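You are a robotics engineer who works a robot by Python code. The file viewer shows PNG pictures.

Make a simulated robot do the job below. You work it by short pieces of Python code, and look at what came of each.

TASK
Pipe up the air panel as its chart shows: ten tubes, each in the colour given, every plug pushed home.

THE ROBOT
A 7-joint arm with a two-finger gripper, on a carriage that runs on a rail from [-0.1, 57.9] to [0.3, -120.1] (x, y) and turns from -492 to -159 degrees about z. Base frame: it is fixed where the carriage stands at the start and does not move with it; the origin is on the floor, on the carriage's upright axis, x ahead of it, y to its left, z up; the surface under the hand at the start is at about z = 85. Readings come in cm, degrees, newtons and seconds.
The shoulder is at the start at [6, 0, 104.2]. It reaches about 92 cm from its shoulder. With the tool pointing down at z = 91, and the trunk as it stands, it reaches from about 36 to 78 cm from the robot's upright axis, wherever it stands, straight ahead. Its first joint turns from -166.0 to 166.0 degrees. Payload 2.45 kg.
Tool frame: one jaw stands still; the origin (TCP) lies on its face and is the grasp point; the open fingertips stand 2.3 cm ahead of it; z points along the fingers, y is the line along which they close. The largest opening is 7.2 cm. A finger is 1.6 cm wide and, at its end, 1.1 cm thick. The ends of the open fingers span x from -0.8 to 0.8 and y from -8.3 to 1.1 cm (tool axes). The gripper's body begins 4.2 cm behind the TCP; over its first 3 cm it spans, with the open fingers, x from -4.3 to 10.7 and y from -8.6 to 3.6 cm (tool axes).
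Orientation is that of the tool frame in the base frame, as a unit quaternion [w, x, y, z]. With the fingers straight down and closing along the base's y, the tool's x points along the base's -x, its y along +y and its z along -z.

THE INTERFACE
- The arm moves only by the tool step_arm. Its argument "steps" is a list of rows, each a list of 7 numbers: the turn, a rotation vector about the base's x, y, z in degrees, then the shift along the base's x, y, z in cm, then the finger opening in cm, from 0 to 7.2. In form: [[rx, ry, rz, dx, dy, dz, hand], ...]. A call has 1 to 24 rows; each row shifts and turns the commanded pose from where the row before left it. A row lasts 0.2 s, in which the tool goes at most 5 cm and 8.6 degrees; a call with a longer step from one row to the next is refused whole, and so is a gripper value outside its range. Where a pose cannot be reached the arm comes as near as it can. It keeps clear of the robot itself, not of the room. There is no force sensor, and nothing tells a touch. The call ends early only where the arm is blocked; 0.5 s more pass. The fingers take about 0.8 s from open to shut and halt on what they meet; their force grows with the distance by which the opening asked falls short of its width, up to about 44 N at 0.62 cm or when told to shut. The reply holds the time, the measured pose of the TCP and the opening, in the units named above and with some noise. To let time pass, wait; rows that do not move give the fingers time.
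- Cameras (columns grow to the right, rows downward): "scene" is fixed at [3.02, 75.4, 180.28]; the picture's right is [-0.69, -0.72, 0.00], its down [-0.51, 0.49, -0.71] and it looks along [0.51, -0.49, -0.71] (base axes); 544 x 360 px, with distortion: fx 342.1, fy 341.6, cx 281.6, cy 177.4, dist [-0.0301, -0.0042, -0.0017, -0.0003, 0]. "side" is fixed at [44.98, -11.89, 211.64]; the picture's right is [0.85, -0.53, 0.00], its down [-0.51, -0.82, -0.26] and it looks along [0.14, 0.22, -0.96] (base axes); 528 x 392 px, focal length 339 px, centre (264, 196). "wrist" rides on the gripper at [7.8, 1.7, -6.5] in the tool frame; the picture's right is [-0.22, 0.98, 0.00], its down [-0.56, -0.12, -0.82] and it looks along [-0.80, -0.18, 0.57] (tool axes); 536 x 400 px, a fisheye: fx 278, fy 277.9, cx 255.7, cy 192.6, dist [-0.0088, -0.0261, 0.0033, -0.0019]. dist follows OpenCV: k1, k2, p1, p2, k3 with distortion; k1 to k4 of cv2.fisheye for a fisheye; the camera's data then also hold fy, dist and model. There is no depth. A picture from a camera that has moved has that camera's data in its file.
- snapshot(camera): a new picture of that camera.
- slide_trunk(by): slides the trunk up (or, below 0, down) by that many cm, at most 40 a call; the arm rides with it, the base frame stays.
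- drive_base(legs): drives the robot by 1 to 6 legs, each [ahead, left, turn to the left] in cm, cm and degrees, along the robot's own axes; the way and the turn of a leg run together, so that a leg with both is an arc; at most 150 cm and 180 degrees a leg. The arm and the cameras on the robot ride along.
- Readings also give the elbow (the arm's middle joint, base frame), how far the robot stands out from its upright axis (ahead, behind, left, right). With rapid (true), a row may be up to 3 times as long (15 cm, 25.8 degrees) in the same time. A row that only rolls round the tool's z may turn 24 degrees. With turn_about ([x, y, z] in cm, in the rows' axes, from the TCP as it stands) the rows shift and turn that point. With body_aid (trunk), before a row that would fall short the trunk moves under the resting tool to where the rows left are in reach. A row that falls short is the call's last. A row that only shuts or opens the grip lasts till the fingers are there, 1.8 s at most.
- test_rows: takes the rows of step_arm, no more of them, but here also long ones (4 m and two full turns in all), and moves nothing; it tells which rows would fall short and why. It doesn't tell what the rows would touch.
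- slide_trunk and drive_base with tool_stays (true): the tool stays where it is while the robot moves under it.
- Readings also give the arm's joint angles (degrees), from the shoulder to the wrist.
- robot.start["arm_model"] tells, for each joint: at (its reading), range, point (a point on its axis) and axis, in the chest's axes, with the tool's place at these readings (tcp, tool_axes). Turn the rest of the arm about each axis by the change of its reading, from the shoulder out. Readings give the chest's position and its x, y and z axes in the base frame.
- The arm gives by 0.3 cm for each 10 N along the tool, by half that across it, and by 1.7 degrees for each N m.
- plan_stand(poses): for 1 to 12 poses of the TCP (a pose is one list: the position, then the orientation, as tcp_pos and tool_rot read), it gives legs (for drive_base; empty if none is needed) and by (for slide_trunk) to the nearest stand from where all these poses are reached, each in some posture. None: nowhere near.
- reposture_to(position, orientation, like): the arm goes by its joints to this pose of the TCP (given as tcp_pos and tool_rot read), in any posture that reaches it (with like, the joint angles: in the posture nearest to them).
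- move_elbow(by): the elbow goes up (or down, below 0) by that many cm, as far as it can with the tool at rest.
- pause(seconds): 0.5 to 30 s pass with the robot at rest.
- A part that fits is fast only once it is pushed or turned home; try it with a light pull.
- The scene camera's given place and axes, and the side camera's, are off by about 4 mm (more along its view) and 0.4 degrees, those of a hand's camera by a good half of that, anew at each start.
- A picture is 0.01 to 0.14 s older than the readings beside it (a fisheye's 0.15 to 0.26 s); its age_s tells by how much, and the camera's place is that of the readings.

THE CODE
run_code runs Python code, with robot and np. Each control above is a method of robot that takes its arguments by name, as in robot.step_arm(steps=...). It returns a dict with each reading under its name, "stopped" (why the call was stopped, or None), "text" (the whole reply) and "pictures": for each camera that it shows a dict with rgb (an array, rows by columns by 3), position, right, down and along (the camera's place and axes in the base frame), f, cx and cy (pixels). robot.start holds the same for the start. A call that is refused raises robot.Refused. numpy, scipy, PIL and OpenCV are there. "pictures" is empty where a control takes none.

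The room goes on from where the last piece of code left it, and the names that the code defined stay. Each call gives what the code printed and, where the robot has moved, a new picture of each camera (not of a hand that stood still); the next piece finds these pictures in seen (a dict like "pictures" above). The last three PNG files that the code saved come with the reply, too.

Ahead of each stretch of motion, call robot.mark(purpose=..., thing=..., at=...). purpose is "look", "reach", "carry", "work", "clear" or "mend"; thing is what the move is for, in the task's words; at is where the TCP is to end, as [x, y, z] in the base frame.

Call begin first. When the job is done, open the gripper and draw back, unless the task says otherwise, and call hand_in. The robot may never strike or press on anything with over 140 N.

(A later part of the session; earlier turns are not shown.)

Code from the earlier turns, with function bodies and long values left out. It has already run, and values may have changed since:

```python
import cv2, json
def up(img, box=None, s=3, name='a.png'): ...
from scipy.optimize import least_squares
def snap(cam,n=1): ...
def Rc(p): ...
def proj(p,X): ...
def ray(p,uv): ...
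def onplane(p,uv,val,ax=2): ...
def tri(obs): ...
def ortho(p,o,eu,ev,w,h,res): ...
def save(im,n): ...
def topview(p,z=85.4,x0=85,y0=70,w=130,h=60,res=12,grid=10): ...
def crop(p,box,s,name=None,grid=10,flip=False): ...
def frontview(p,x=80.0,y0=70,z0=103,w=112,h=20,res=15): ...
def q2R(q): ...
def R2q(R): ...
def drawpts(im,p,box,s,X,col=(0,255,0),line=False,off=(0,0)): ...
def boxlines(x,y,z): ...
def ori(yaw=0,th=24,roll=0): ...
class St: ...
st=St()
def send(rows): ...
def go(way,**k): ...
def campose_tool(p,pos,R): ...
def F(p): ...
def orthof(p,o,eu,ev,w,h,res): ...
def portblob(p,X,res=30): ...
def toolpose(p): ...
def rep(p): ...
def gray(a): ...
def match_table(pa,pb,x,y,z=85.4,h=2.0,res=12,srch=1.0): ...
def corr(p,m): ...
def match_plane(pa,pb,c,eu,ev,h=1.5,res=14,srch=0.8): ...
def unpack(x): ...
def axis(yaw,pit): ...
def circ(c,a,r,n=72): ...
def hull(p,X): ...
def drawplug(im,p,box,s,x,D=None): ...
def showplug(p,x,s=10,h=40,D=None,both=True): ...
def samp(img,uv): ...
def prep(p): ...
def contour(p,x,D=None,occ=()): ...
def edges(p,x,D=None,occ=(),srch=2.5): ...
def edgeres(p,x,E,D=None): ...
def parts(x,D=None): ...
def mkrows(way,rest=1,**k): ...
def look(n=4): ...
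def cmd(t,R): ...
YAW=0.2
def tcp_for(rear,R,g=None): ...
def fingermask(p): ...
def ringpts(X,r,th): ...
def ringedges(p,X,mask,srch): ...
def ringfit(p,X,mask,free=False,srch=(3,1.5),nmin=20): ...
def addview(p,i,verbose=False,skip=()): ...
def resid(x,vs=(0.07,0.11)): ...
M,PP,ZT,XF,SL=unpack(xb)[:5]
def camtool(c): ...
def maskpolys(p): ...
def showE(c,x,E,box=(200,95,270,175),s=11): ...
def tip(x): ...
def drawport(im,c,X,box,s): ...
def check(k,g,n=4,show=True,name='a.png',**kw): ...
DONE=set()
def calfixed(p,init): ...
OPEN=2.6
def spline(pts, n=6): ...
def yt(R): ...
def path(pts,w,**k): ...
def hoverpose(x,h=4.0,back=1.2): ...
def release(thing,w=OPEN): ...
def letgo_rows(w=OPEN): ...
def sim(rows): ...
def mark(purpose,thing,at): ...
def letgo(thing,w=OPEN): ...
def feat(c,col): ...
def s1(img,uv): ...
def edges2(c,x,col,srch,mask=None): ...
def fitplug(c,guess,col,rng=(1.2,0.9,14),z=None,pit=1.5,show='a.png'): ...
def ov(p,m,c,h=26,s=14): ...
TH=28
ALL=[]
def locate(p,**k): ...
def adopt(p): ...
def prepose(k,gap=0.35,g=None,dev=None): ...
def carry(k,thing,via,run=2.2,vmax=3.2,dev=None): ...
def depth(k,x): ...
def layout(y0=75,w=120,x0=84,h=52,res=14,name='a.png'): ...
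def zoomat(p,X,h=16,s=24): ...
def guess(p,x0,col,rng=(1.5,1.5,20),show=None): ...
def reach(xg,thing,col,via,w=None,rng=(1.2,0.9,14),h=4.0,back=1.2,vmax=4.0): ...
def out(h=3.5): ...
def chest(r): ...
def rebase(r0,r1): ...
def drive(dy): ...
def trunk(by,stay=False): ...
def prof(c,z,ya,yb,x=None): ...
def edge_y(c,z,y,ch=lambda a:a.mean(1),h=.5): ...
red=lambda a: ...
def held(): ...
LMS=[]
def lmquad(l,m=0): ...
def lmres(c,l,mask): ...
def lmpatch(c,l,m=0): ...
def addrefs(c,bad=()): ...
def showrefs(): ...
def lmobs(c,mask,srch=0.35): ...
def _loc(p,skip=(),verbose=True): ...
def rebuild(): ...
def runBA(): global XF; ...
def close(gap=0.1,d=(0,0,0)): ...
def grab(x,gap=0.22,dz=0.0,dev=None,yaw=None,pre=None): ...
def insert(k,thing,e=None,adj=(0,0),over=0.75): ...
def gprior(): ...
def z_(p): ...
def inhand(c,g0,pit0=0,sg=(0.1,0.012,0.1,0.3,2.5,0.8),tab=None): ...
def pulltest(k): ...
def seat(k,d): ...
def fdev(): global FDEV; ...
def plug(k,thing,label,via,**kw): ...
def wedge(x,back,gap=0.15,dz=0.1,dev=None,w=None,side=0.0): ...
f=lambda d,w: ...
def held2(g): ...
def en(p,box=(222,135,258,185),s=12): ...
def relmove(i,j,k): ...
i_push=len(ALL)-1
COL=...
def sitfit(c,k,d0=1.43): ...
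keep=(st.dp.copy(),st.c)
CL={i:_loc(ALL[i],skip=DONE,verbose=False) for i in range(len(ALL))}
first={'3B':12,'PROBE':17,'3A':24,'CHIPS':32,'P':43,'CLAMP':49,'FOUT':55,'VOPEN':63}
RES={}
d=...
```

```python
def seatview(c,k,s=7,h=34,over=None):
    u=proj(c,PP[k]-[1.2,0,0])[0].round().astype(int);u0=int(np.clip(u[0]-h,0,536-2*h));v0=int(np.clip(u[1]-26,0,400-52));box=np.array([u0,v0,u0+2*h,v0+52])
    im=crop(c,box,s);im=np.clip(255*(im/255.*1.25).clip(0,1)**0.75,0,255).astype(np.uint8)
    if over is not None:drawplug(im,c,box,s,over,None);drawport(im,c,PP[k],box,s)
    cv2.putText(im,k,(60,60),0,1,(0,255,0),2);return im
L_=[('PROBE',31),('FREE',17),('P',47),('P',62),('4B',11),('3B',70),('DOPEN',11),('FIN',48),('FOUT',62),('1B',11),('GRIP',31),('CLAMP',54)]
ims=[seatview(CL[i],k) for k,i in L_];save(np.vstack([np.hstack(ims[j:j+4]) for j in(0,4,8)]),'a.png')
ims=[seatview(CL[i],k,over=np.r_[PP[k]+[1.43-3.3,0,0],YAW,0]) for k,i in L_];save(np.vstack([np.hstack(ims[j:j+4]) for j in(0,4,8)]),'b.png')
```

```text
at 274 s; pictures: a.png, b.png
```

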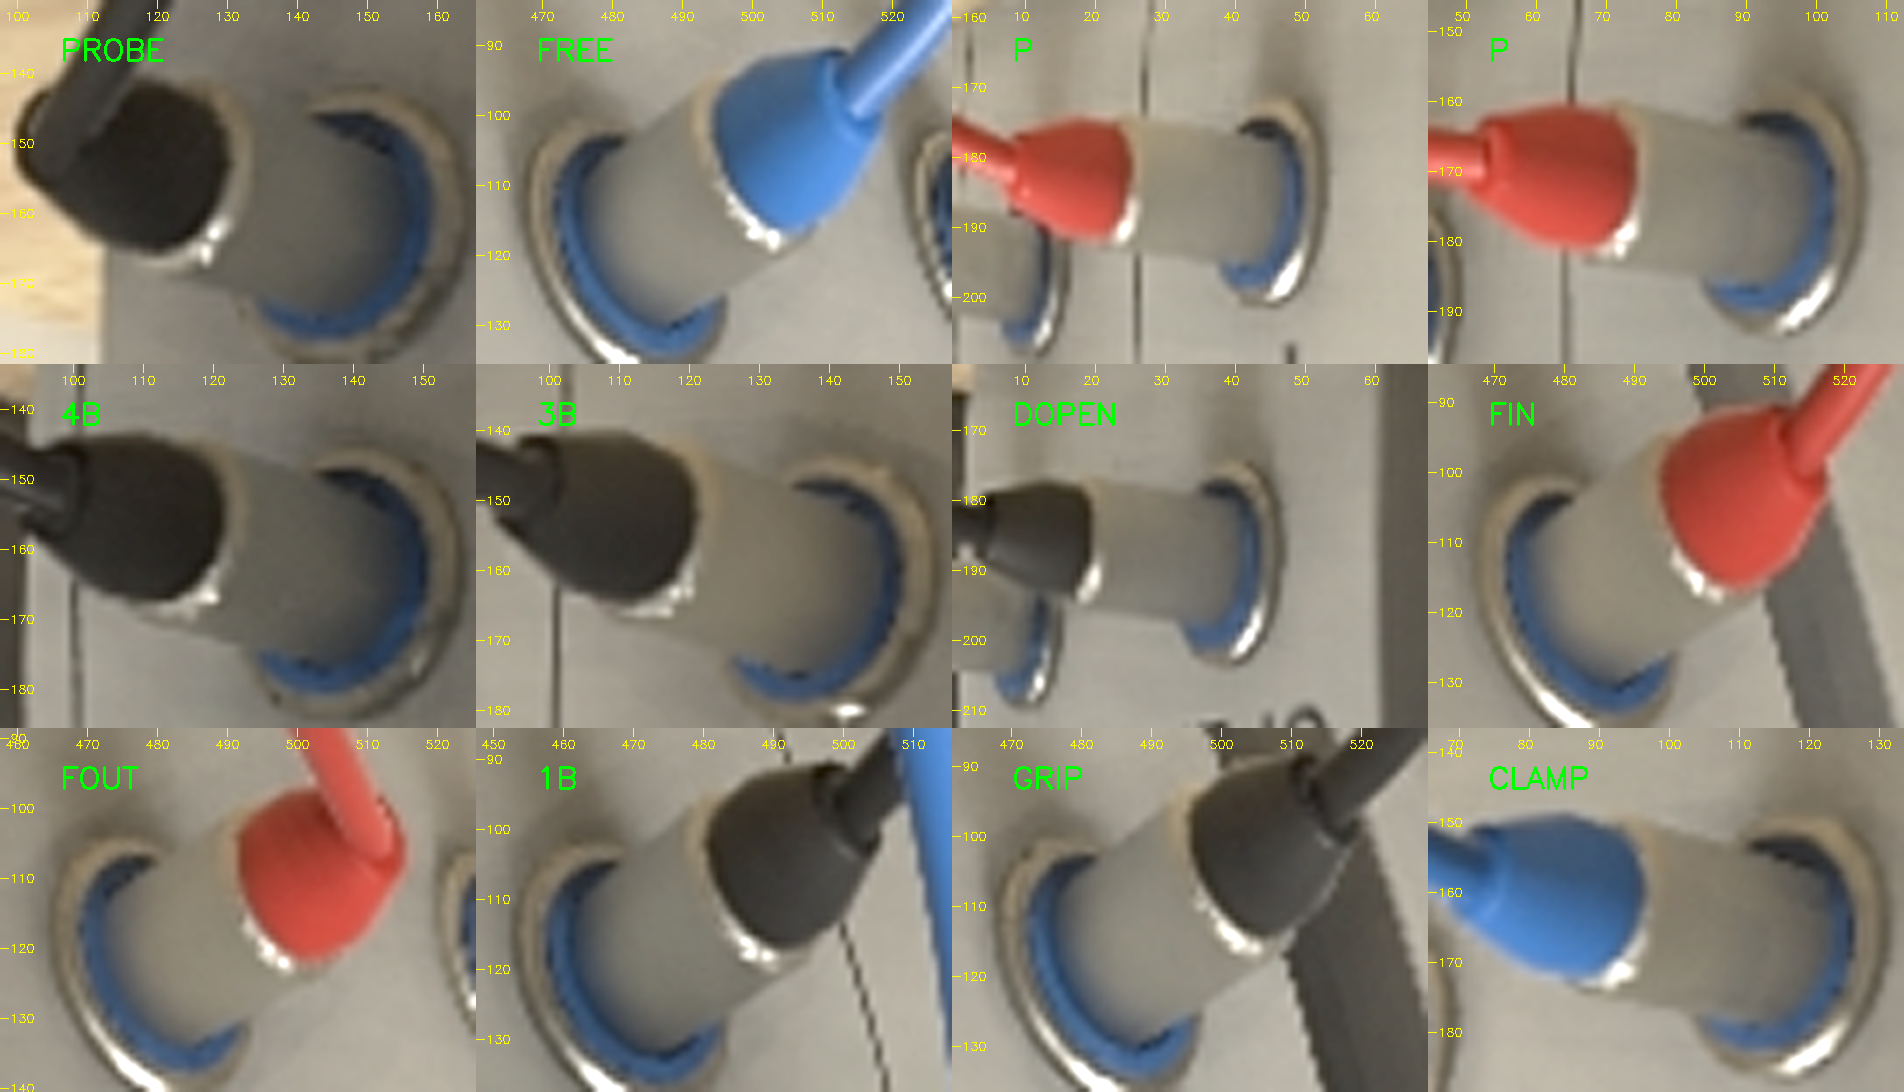

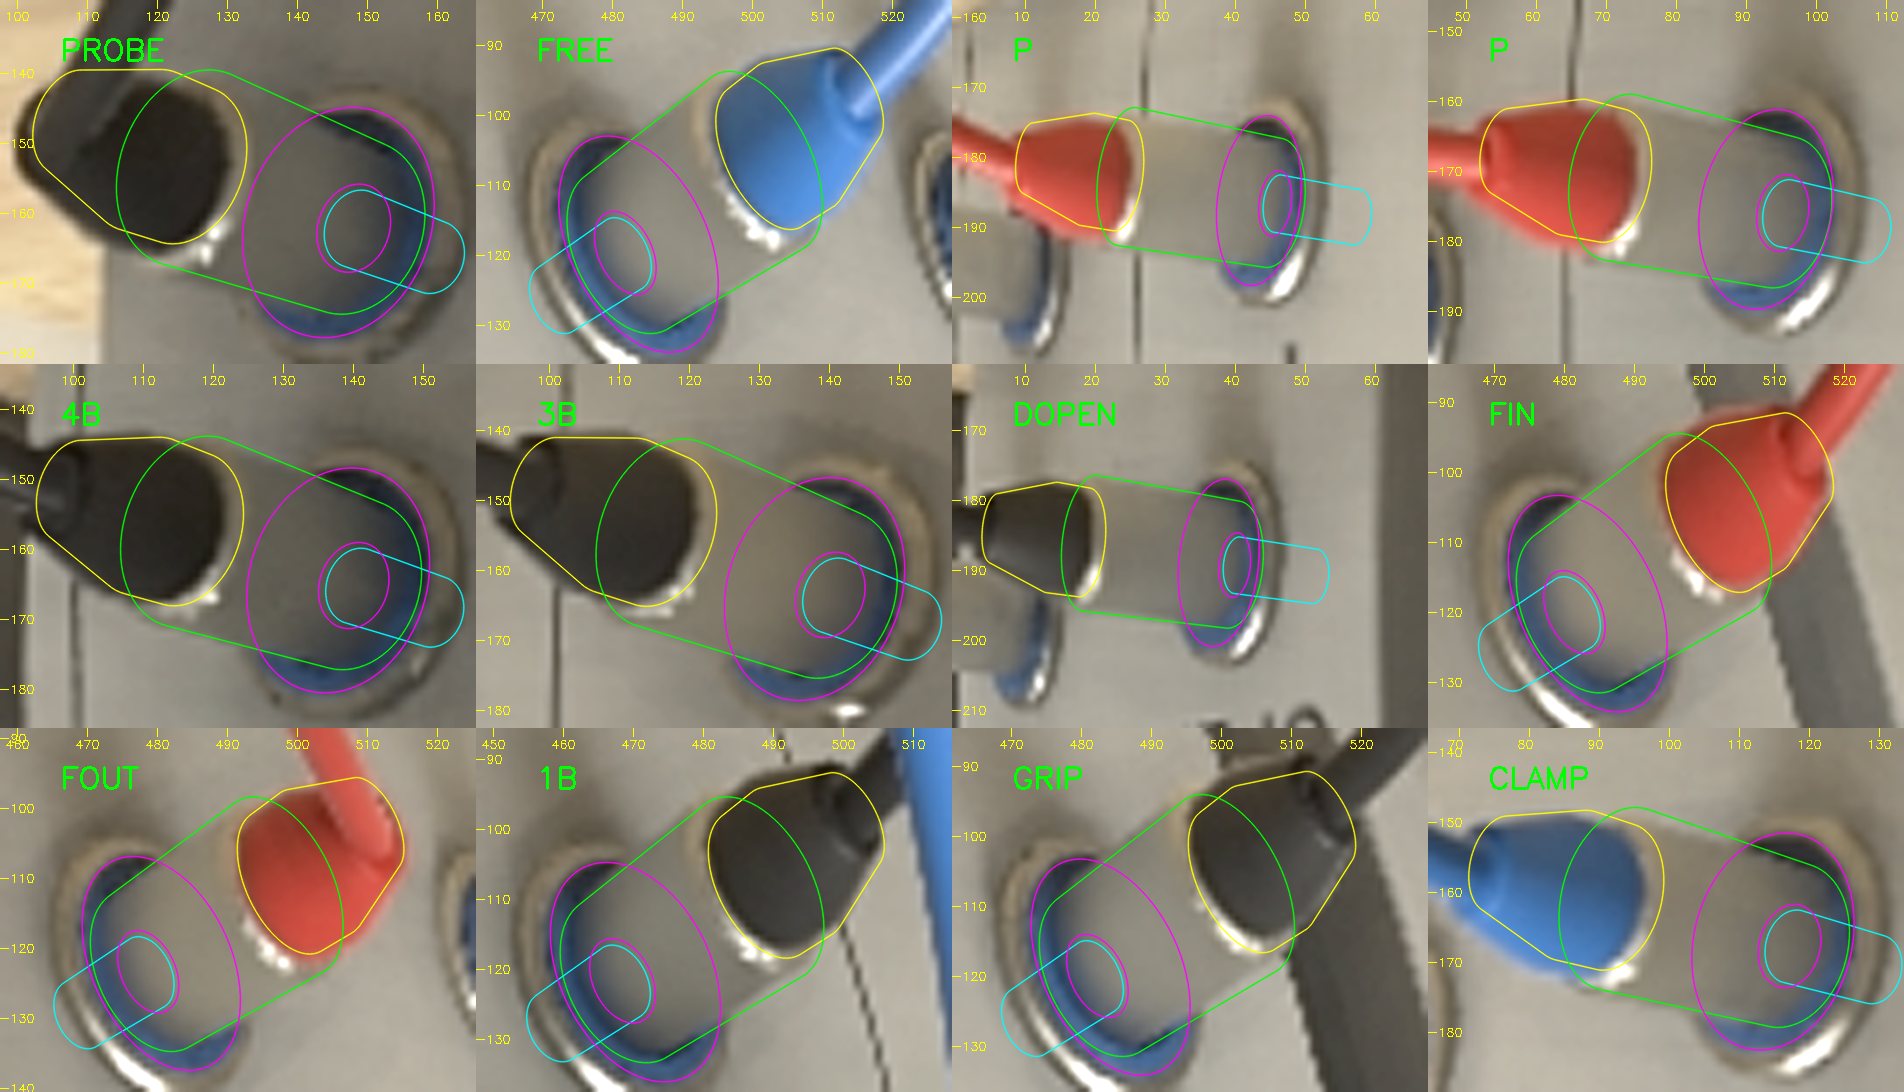

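```python
mark('work','black tube, light pull on the plug in VALVE 2B',st.p+[-1.4,0,0])
b=float(-0.16-st.dp[0]+0.4);print(b)
send([[0,0,0,-b*.5,-0.04,0,0.0],[0,0,0,-b*.35,-0.03,0,0.0],[0,0,0,-b*.15,0,0,0.0],[0]*7]);p,c,v,x=check('2B',gprior(),n=5,pit0=st.g[4]);keep=(st.dp.copy(),st.c)
print(relmove(i_push,len(ALL)-1,'2B'));st.dp,st.c=keep
```

```text
1.4127429872553474
t 274.8 tcp [78.33, 16.77, 90.78] err [ 0.02 -0.36 -0.06] [-0.61 -1.07 -0.12] w 1.1 q [13.3, 57.3, -19.7, 51.0, 19.3, 57.6, -53.0] 
tool [78.34 16.81 90.86] dev [ 0.03 -0.32  0.02] [-0.58 -0.79 -0.09]
Traceback (most recent call last):
  File "code32", line 6, in locate
    c=_loc(p,**k);ALL.append(p);st.c=c;return c
  File "code51", line 61, in _loc
    L=lmobs(c,m,0.45 if it==0 else 0.25)
  File "code51", line 46, in lmobs
    A=REF[l[0]][1];B=lmpatch(c,l,srch);f=lambda a:cv2.GaussianBlur(a,(0,0),1.2)
                     ~~~~~~~^^^^^^^^^^
  File "code51", line 20, in lmpatch
    _,y,z,hw,hh=l;nw=round((hw+m)*RES);nh=round((hh+m)*RES)
                           ~~~~~~^~~~
TypeError: unsupported operand type(s) for *: 'float' and 'dict'
at 275 s; pictures: scene, wrist, side
```

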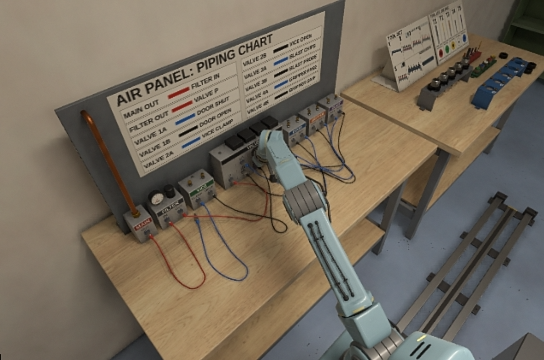

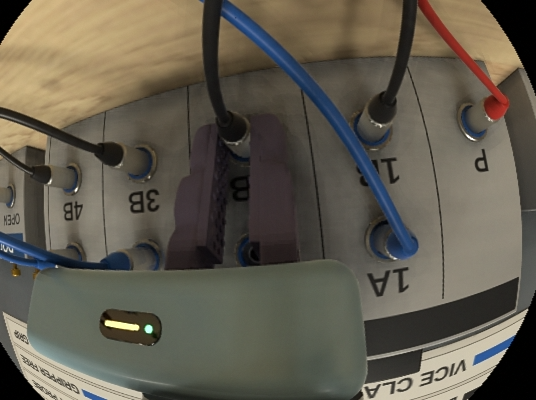

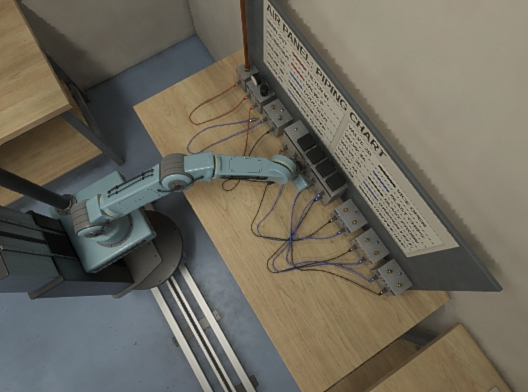

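```python
RES=20
p,c,v,x=check('2B',gprior(),n=6,pit0=st.g[4]);keep=(st.dp.copy(),st.c)
print(lmpatch(c,LMS[0]).shape, relmove(i_push,len(ALL)-1,'2B'),relmove(68,len(ALL)-1,'2B'));st.dp,st.c=keep
```

```text
tool [78.34 16.81 90.86] dev [ 0.03 -0.32  0.02] [-0.58 -0.79 -0.09]
ports 0 labels 3 rms 0.07 max 0.13 corr [-0.04 -0.09  0.    0.02  0.   -0.  ] dev [ 0.05 -0.33 -0.08] [-0.58 -0.78 -0.09]
grip [ 0.89 -0.57  1.6   0.29  0.91  0.12] plug [78.35 16.21 88.94  0.41  1.69] tip-port [ 1.28 -0.01  0.06]
(29, 55) (array([-0.161, -0.007, -0.068]), 52, 81) (array([-0.012, -0.006, -0.002]), 77, 83)
at 275 s; pictures: a.png
```

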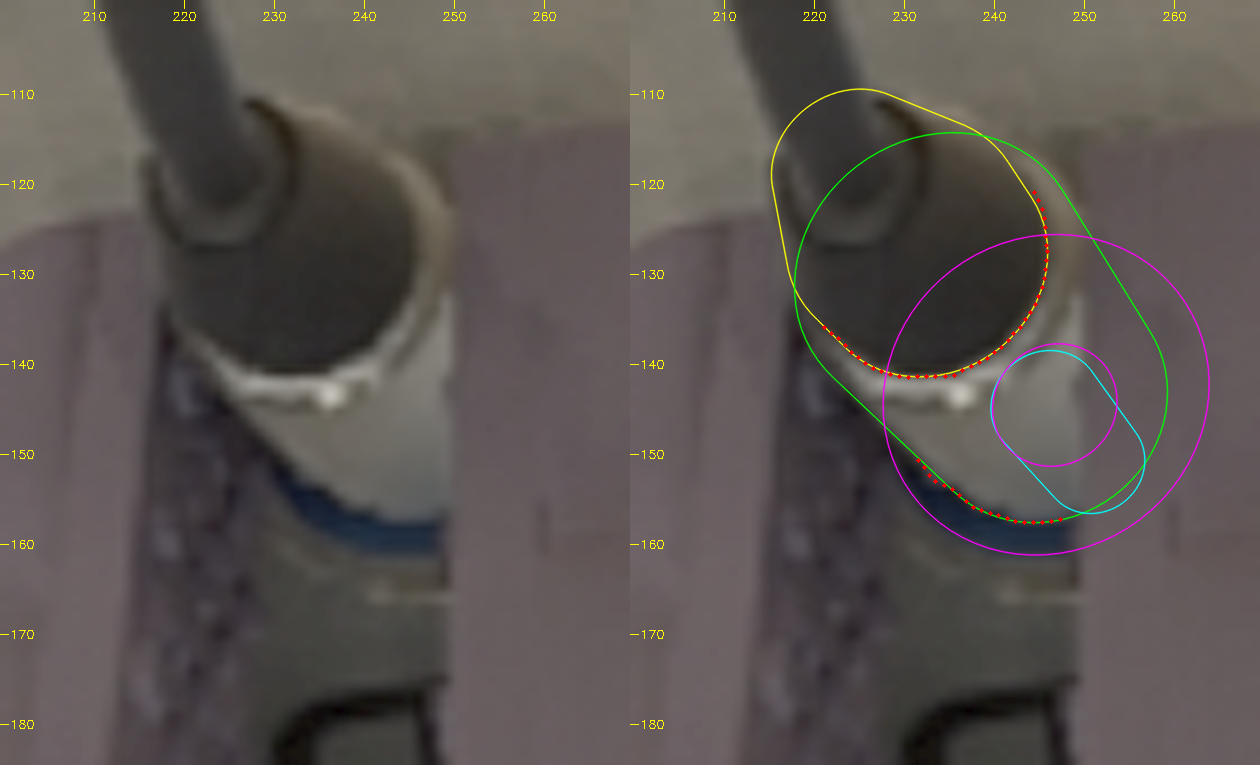

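```python
seq={'3B':(10,11),'PROBE':(16,17),'3A':(22,23),'CHIPS':(30,31),'P':(41,42),'CLAMP':(47,48),'FOUT':(53,54),'VOPEN':(61,62),'2B':(67,68),'2B*':(i_push,len(ALL)-1)}
print([(k,ALL[v[0]]['position'].round(1).tolist(),ALL[v[1]]['position'].round(1).tolist()) for k,v in seq.items()])
def en2(p,k,box=(226,148,251,170),s=15):
    im=crop(p,np.array(box),s).astype(float);im=np.clip(255*(im/np.percentile(im,97)*0.8).clip(0,1)**0.7,0,255).astype(np.uint8);cv2.putText(im,k,(100,300),0,1,(0,255,0),2);return im
ks=list(seq)
rows_=[np.hstack([en2(ALL[seq[k][j]],k+(' push',' pull')[j]) for k in kk]) for kk in(ks[:5],ks[5:]) for j in(0,1)]
save(np.vstack(rows_),'a.png')
save(np.vstack([np.clip(255*(crop(ALL[i],np.array((0,200,260,330)),6)/255.)**0.7,0,255).astype(np.uint8) for i in(10,i_push)]),'b.png')
```

```text
[('3B', [68.6, 12.8, 92.9], [68.3, 12.6, 92.7]), ('PROBE', [68.8, -32.7, 93.0], [68.7, -32.7, 92.6]), ('3A', [68.6, 12.8, 97.8], [68.6, 12.7, 97.5]), ('CHIPS', [68.7, -27.5, 93.0], [68.7, -27.5, 92.6]), ('P', [68.4, 30.2, 92.9], [68.3, 30.4, 92.6]), ('CLAMP', [68.6, 45.0, 93.0], [68.4, 45.0, 92.5]), ('FOUT', [68.6, 52.4, 93.0], [68.5, 52.2, 92.5]), ('VOPEN', [68.3, 39.8, 93.0], [68.2, 39.8, 92.5]), ('2B', [68.5, 18.7, 92.9], [68.3, 18.5, 92.7]), ('2B*', [68.6, 18.7, 93.0], [68.4, 18.7, 92.8])]
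at 275 s; pictures: a.png, b.png
```

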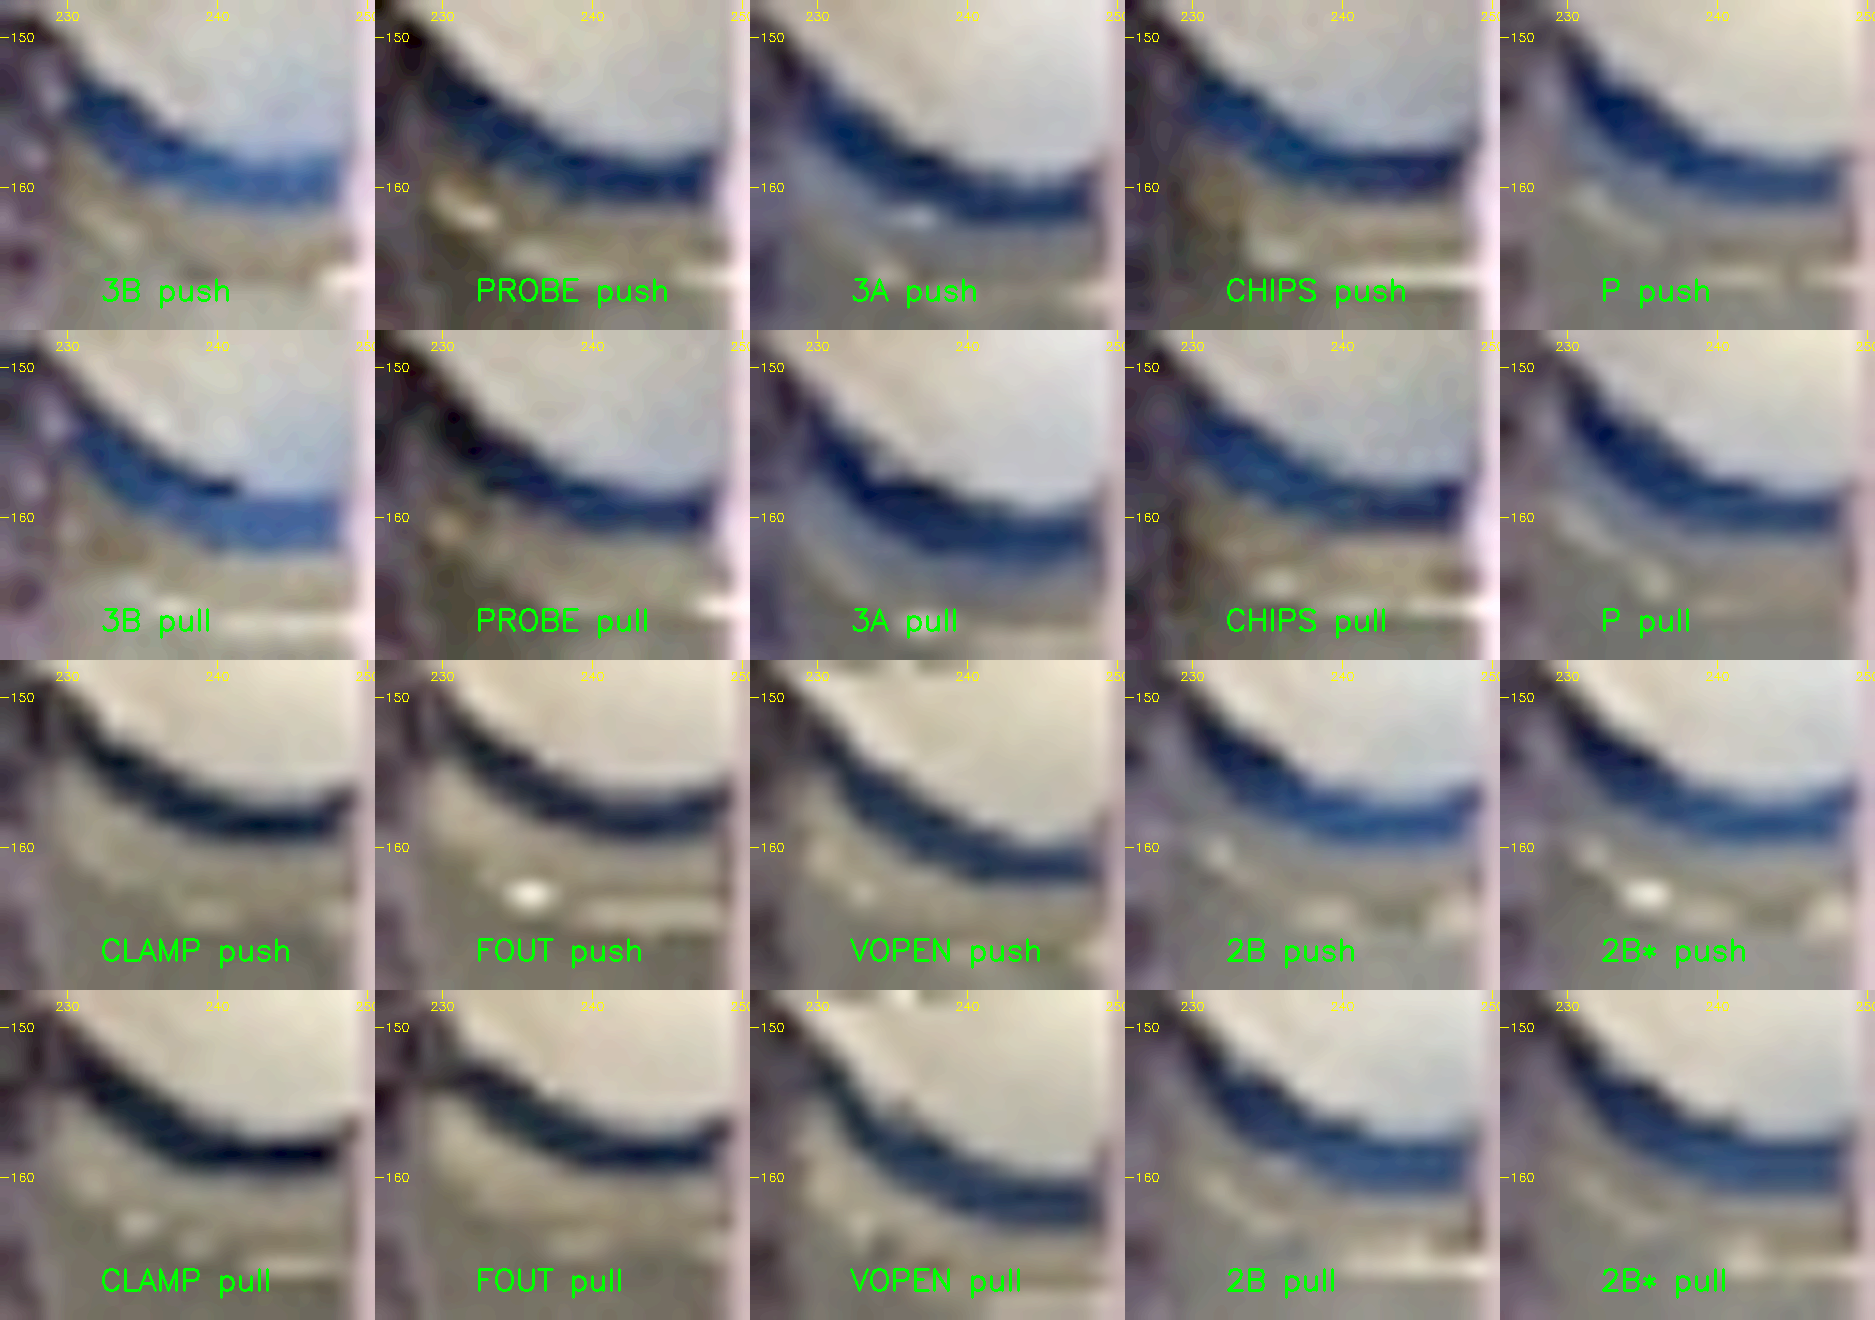

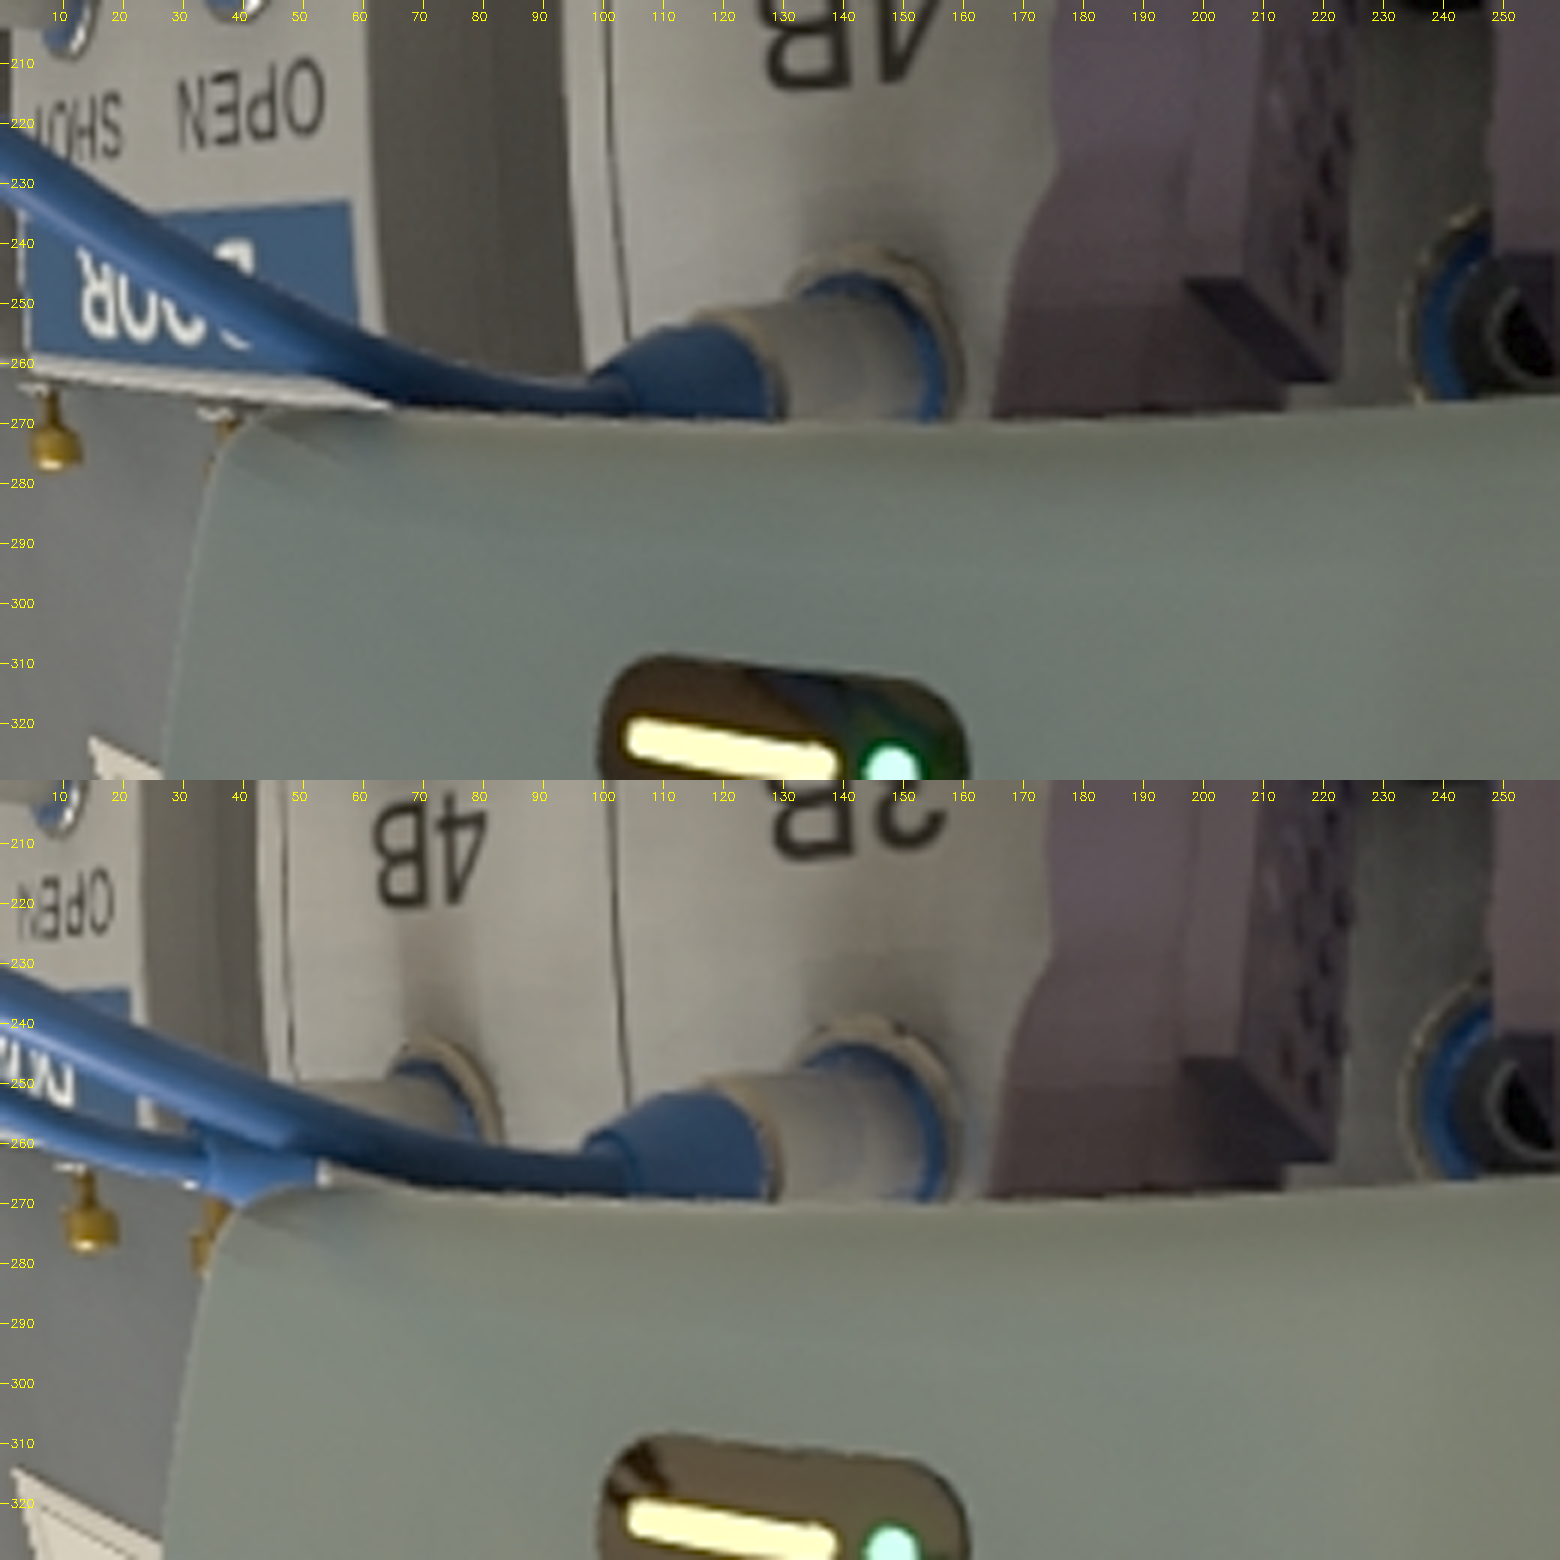

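```python
i_a0=len(ALL)-1;g_old=st.g.copy()
mark('mend','black tube, grip the plug in VALVE 2B further back and push it home',st.p+[0.9,0,0])
send([[0,0,0,0.28,0,0,0.0],[0,0,0,0,0.1,0,1.8],[0,0,0,-0.45,0,0,1.8],[0,0,0,0,-0.1,0,1.8],[0,0,0,0,0,0,0.0]])
R=ori(YAW,TH);st.g[:3]=g_old[:3]+R.T@[0.35,0,0]
p,c,v,x=check('2B',gprior(),n=6,pit0=st.g[4]);keep=(st.dp.copy(),st.c);i_a=len(ALL)-1
print(relmove(i_a0,i_a,'2B'));st.dp,st.c=keep
```

```text
t 277.0 tcp [77.97, 16.78, 90.8] err [-0.17 -0.35 -0.04] [-0.11 -0.38 -0.23] w 1.1 q [13.4, 56.8, -19.6, 52.0, 19.2, 57.7, -53.2] 
tool [77.79 16.75 90.84] dev [-0.34 -0.38 -0.  ] [-0.2  -0.4  -0.21]
ports 0 labels 2 rms 0.03 max 0.05 corr [ 0.03 -0.09  0.07  0.02  0.01  0.  ] dev [-0.25 -0.33 -0.09] [-0.2  -0.39 -0.2 ]
grip [ 0.51 -0.57  1.77  0.35  0.83  0.23] plug [78.28 16.22 88.96  0.35  1.22] tip-port [ 1.22 -0.01  0.05]
(array([-0.511, -0.008,  0.002]), 54, 82)
at 277 s; pictures: scene, wrist, side, a.png
```

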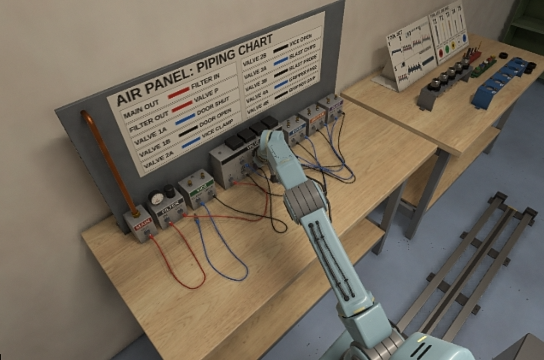

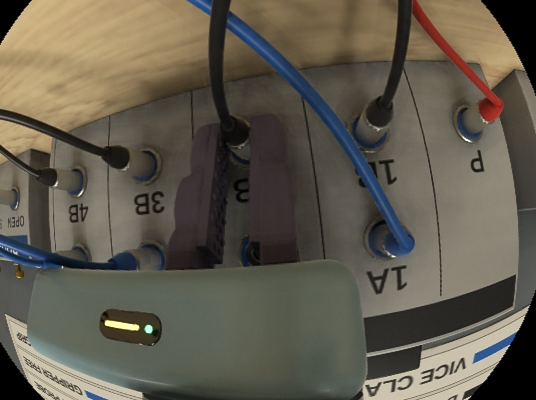

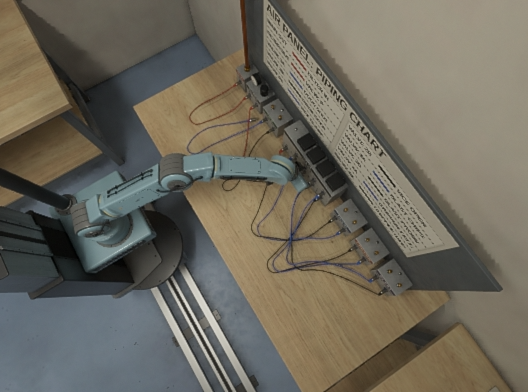

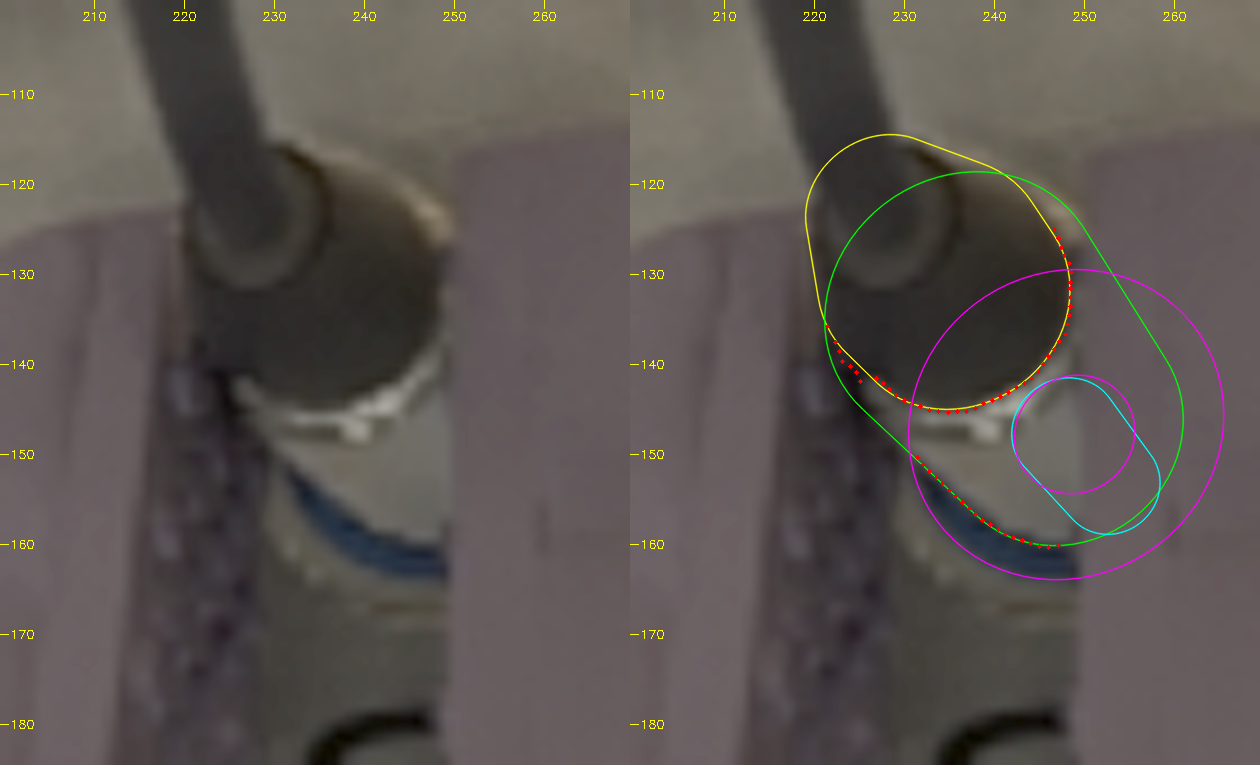

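```python
send([[0,0,0,1.05*k,0.01,0,0.0] for k in(0.4,0.35,0.25)]+[[0]*7]);p,c,v,x=check('2B',gprior(),n=6,pit0=st.g[4]);keep=(st.dp.copy(),st.c);i_b=len(ALL)-1
print(relmove(i_a,i_b,'2B'),relmove(i_push,i_b,'2B'));st.dp,st.c=keep
```

```text
t 277.9 tcp [78.11, 16.82, 90.78] err [-1.08 -0.34 -0.06] [-0.06  0.59 -0.45] w 1.1 q [13.4, 58.3, -20.3, 48.6, 17.5, 61.0, -52.2] 
tool [78.07 16.77 90.72] dev [-1.11 -0.4  -0.13] [ 0.03  0.73 -0.46]
ports 0 labels 2 rms 0.1 max 0.17 corr [ 0.02  0.07 -0.02 -0.03  0.01 -0.09] dev [-1.09 -0.36 -0.04] [-0.06  0.72 -0.44]
grip [ 0.52 -0.57  1.75  0.3   0.69  0.17] plug [78.44 16.23 89.01  0.06 -0.03] tip-port [ 1.37 -0.01  0.03]
(array([0.191, 0.017, 0.04 ]), 51, 89) (array([-0.486,  0.007, -0.017]), 50, 81)
at 278 s; pictures: scene, wrist, side, a.png
```

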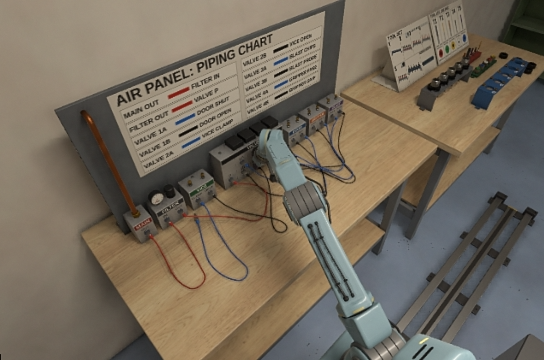

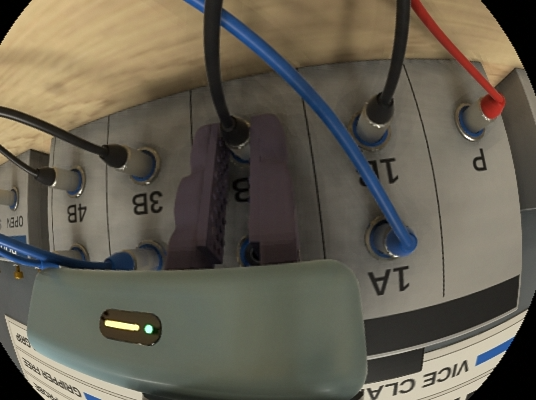

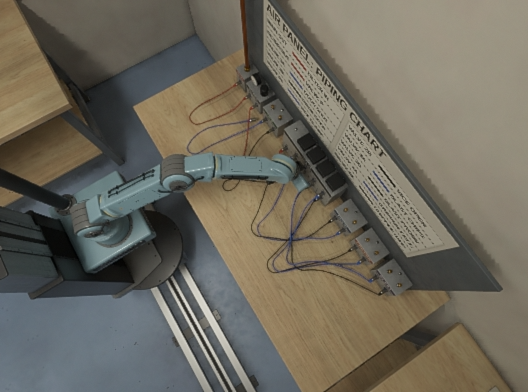

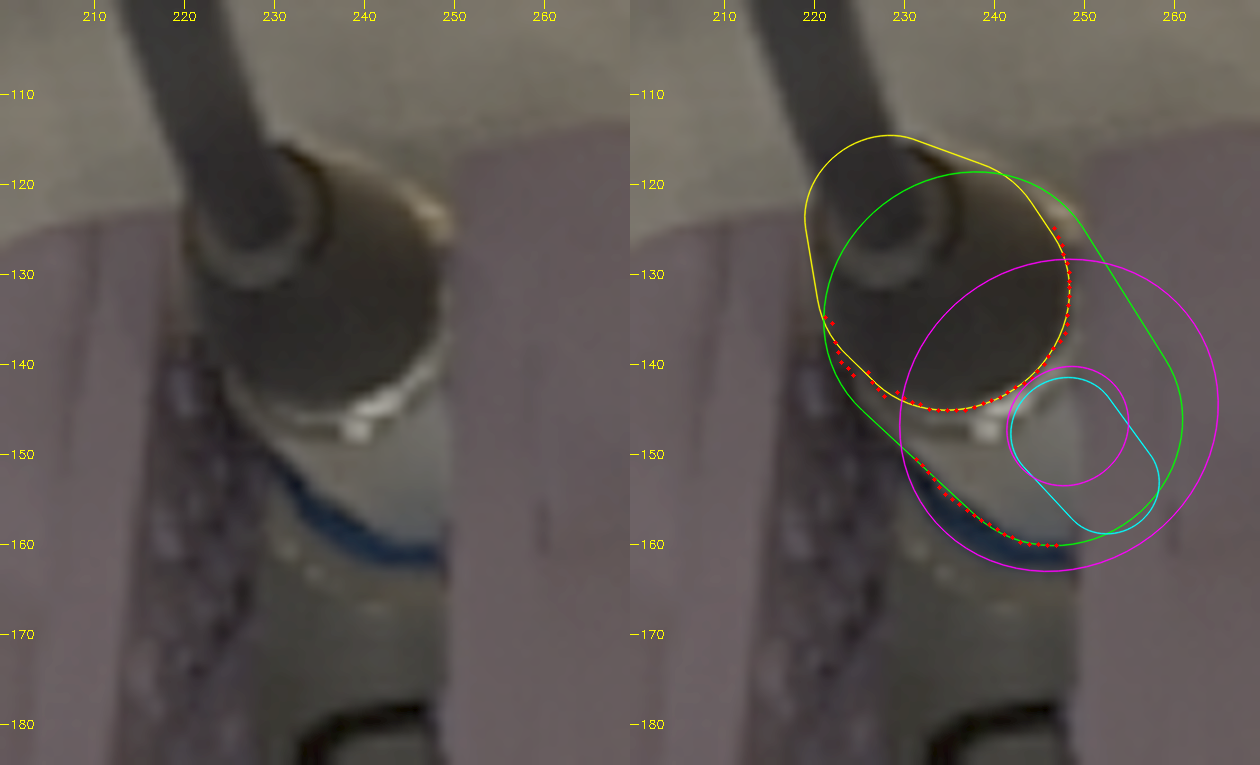

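```python
DONE.add('2B')
mark('clear','black tube, plug in VALVE 2B',st.p+[-3,0.4,6])
send([[0,0,0,-0.42,0,0,0.0],[0,0,0,-0.3,0,0,0.0],[0,0,0,0,0,0,OPEN]])
DEV=np.array([-0.28,-0.25,0.05]); xg=np.array([75.7,47.0,-22]); hp=hoverpose(xg,3.6,4.2); print(hp)
mark('reach','blue tube, plug for VALVE 2A',hp+[4,-1.6,-3.6])
send(path([(st.p+[-1.4,0.35,3.2],YAW,TH),(st.p+[-2.6,0.6,7.2],YAW,TH),(np.array([74,22,98.5]),-2,TH),(np.array([73.5,27,96.5]),-6,TH)],OPEN,vmax=3.5))
p=look(8);c=locate(p,skip=DONE);i_v=len(ALL)-1;CL[i_v]=c
for k in('P','1B','2B','3B','4B','1A','3A','4A','VOPEN','CLAMP','DOPEN'):
    u=proj(c,PP[k]-[2.2,0,0])[0];a_=sitfit(c,k);print(k,u.round(),None if a_ is None else (a_[0].round(2),a_[1],a_[2].round(2)))
save(crop(c,(0,60,270,260),6),'b.png')
```

```text
t 279.4 tcp [78.26, 16.93, 90.79] err [-0.21 -0.23 -0.05] [-0.05 -0.49  0.02] w 2.62 q [13.4, 57.4, -19.5, 50.5, 18.7, 58.7, -53.0] 
[72.47518467 49.60975521 90.9653228 ]
t 281.4 tcp [73.26, 27.0, 96.57] err [-0.24  0.    0.07] [-0.38 -0.75  0.24] w 2.62 q [-1.6, 42.0, -26.1, 74.0, 19.6, 48.2, -40.3] 
tool [73.2  26.91 96.55] dev [-0.3  -0.09  0.05] [-0.36 -0.69  0.18]
ports 0 labels 10 rms 0.08 max 0.15 corr [-0.   -0.01  0.11 -0.01  0.04 -0.04] dev [-0.16 -0.1   0.03] [-0.4  -0.69  0.23]
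P [282.  61.] (array([ 1.36, -0.09, -0.01]), 45, np.float64(0.18))
1B [193.  84.] (array([ 1.28, -0.02,  0.01]), 42, np.float64(0.1))
2B [128. 108.] (array([ 1.33, -0.01,  0.01]), 38, np.float64(0.12))
3B [ 82. 128.] (array([ 1.25, -0.01,  0.02]), 33, np.float64(0.1))
4B [ 50. 144.] (array([ 1.29, -0.01,  0.03]), 28, np.float64(0.21))
1A [196. 156.] None
3A [ 79. 184.] (array([ 1.26, -0.  , -0.  ]), 34, np.float64(0.14))
4A [ 48. 193.] (array([ 1.25, -0.  ,  0.06]), 30, np.float64(0.18))
VOPEN [426.  43.] (array([ 1.27, -0.01, -0.01]), 42, np.float64(0.11))
CLAMP [485.  45.] (array([1.38, 0.01, 0.03]), 36, np.float64(0.25))
DOPEN [ 17. 163.] (array([ 1.28, -0.  ,  0.01]), 19, np.float64(0.19))
at 281 s; pictures: scene, wrist, side, b.png
```

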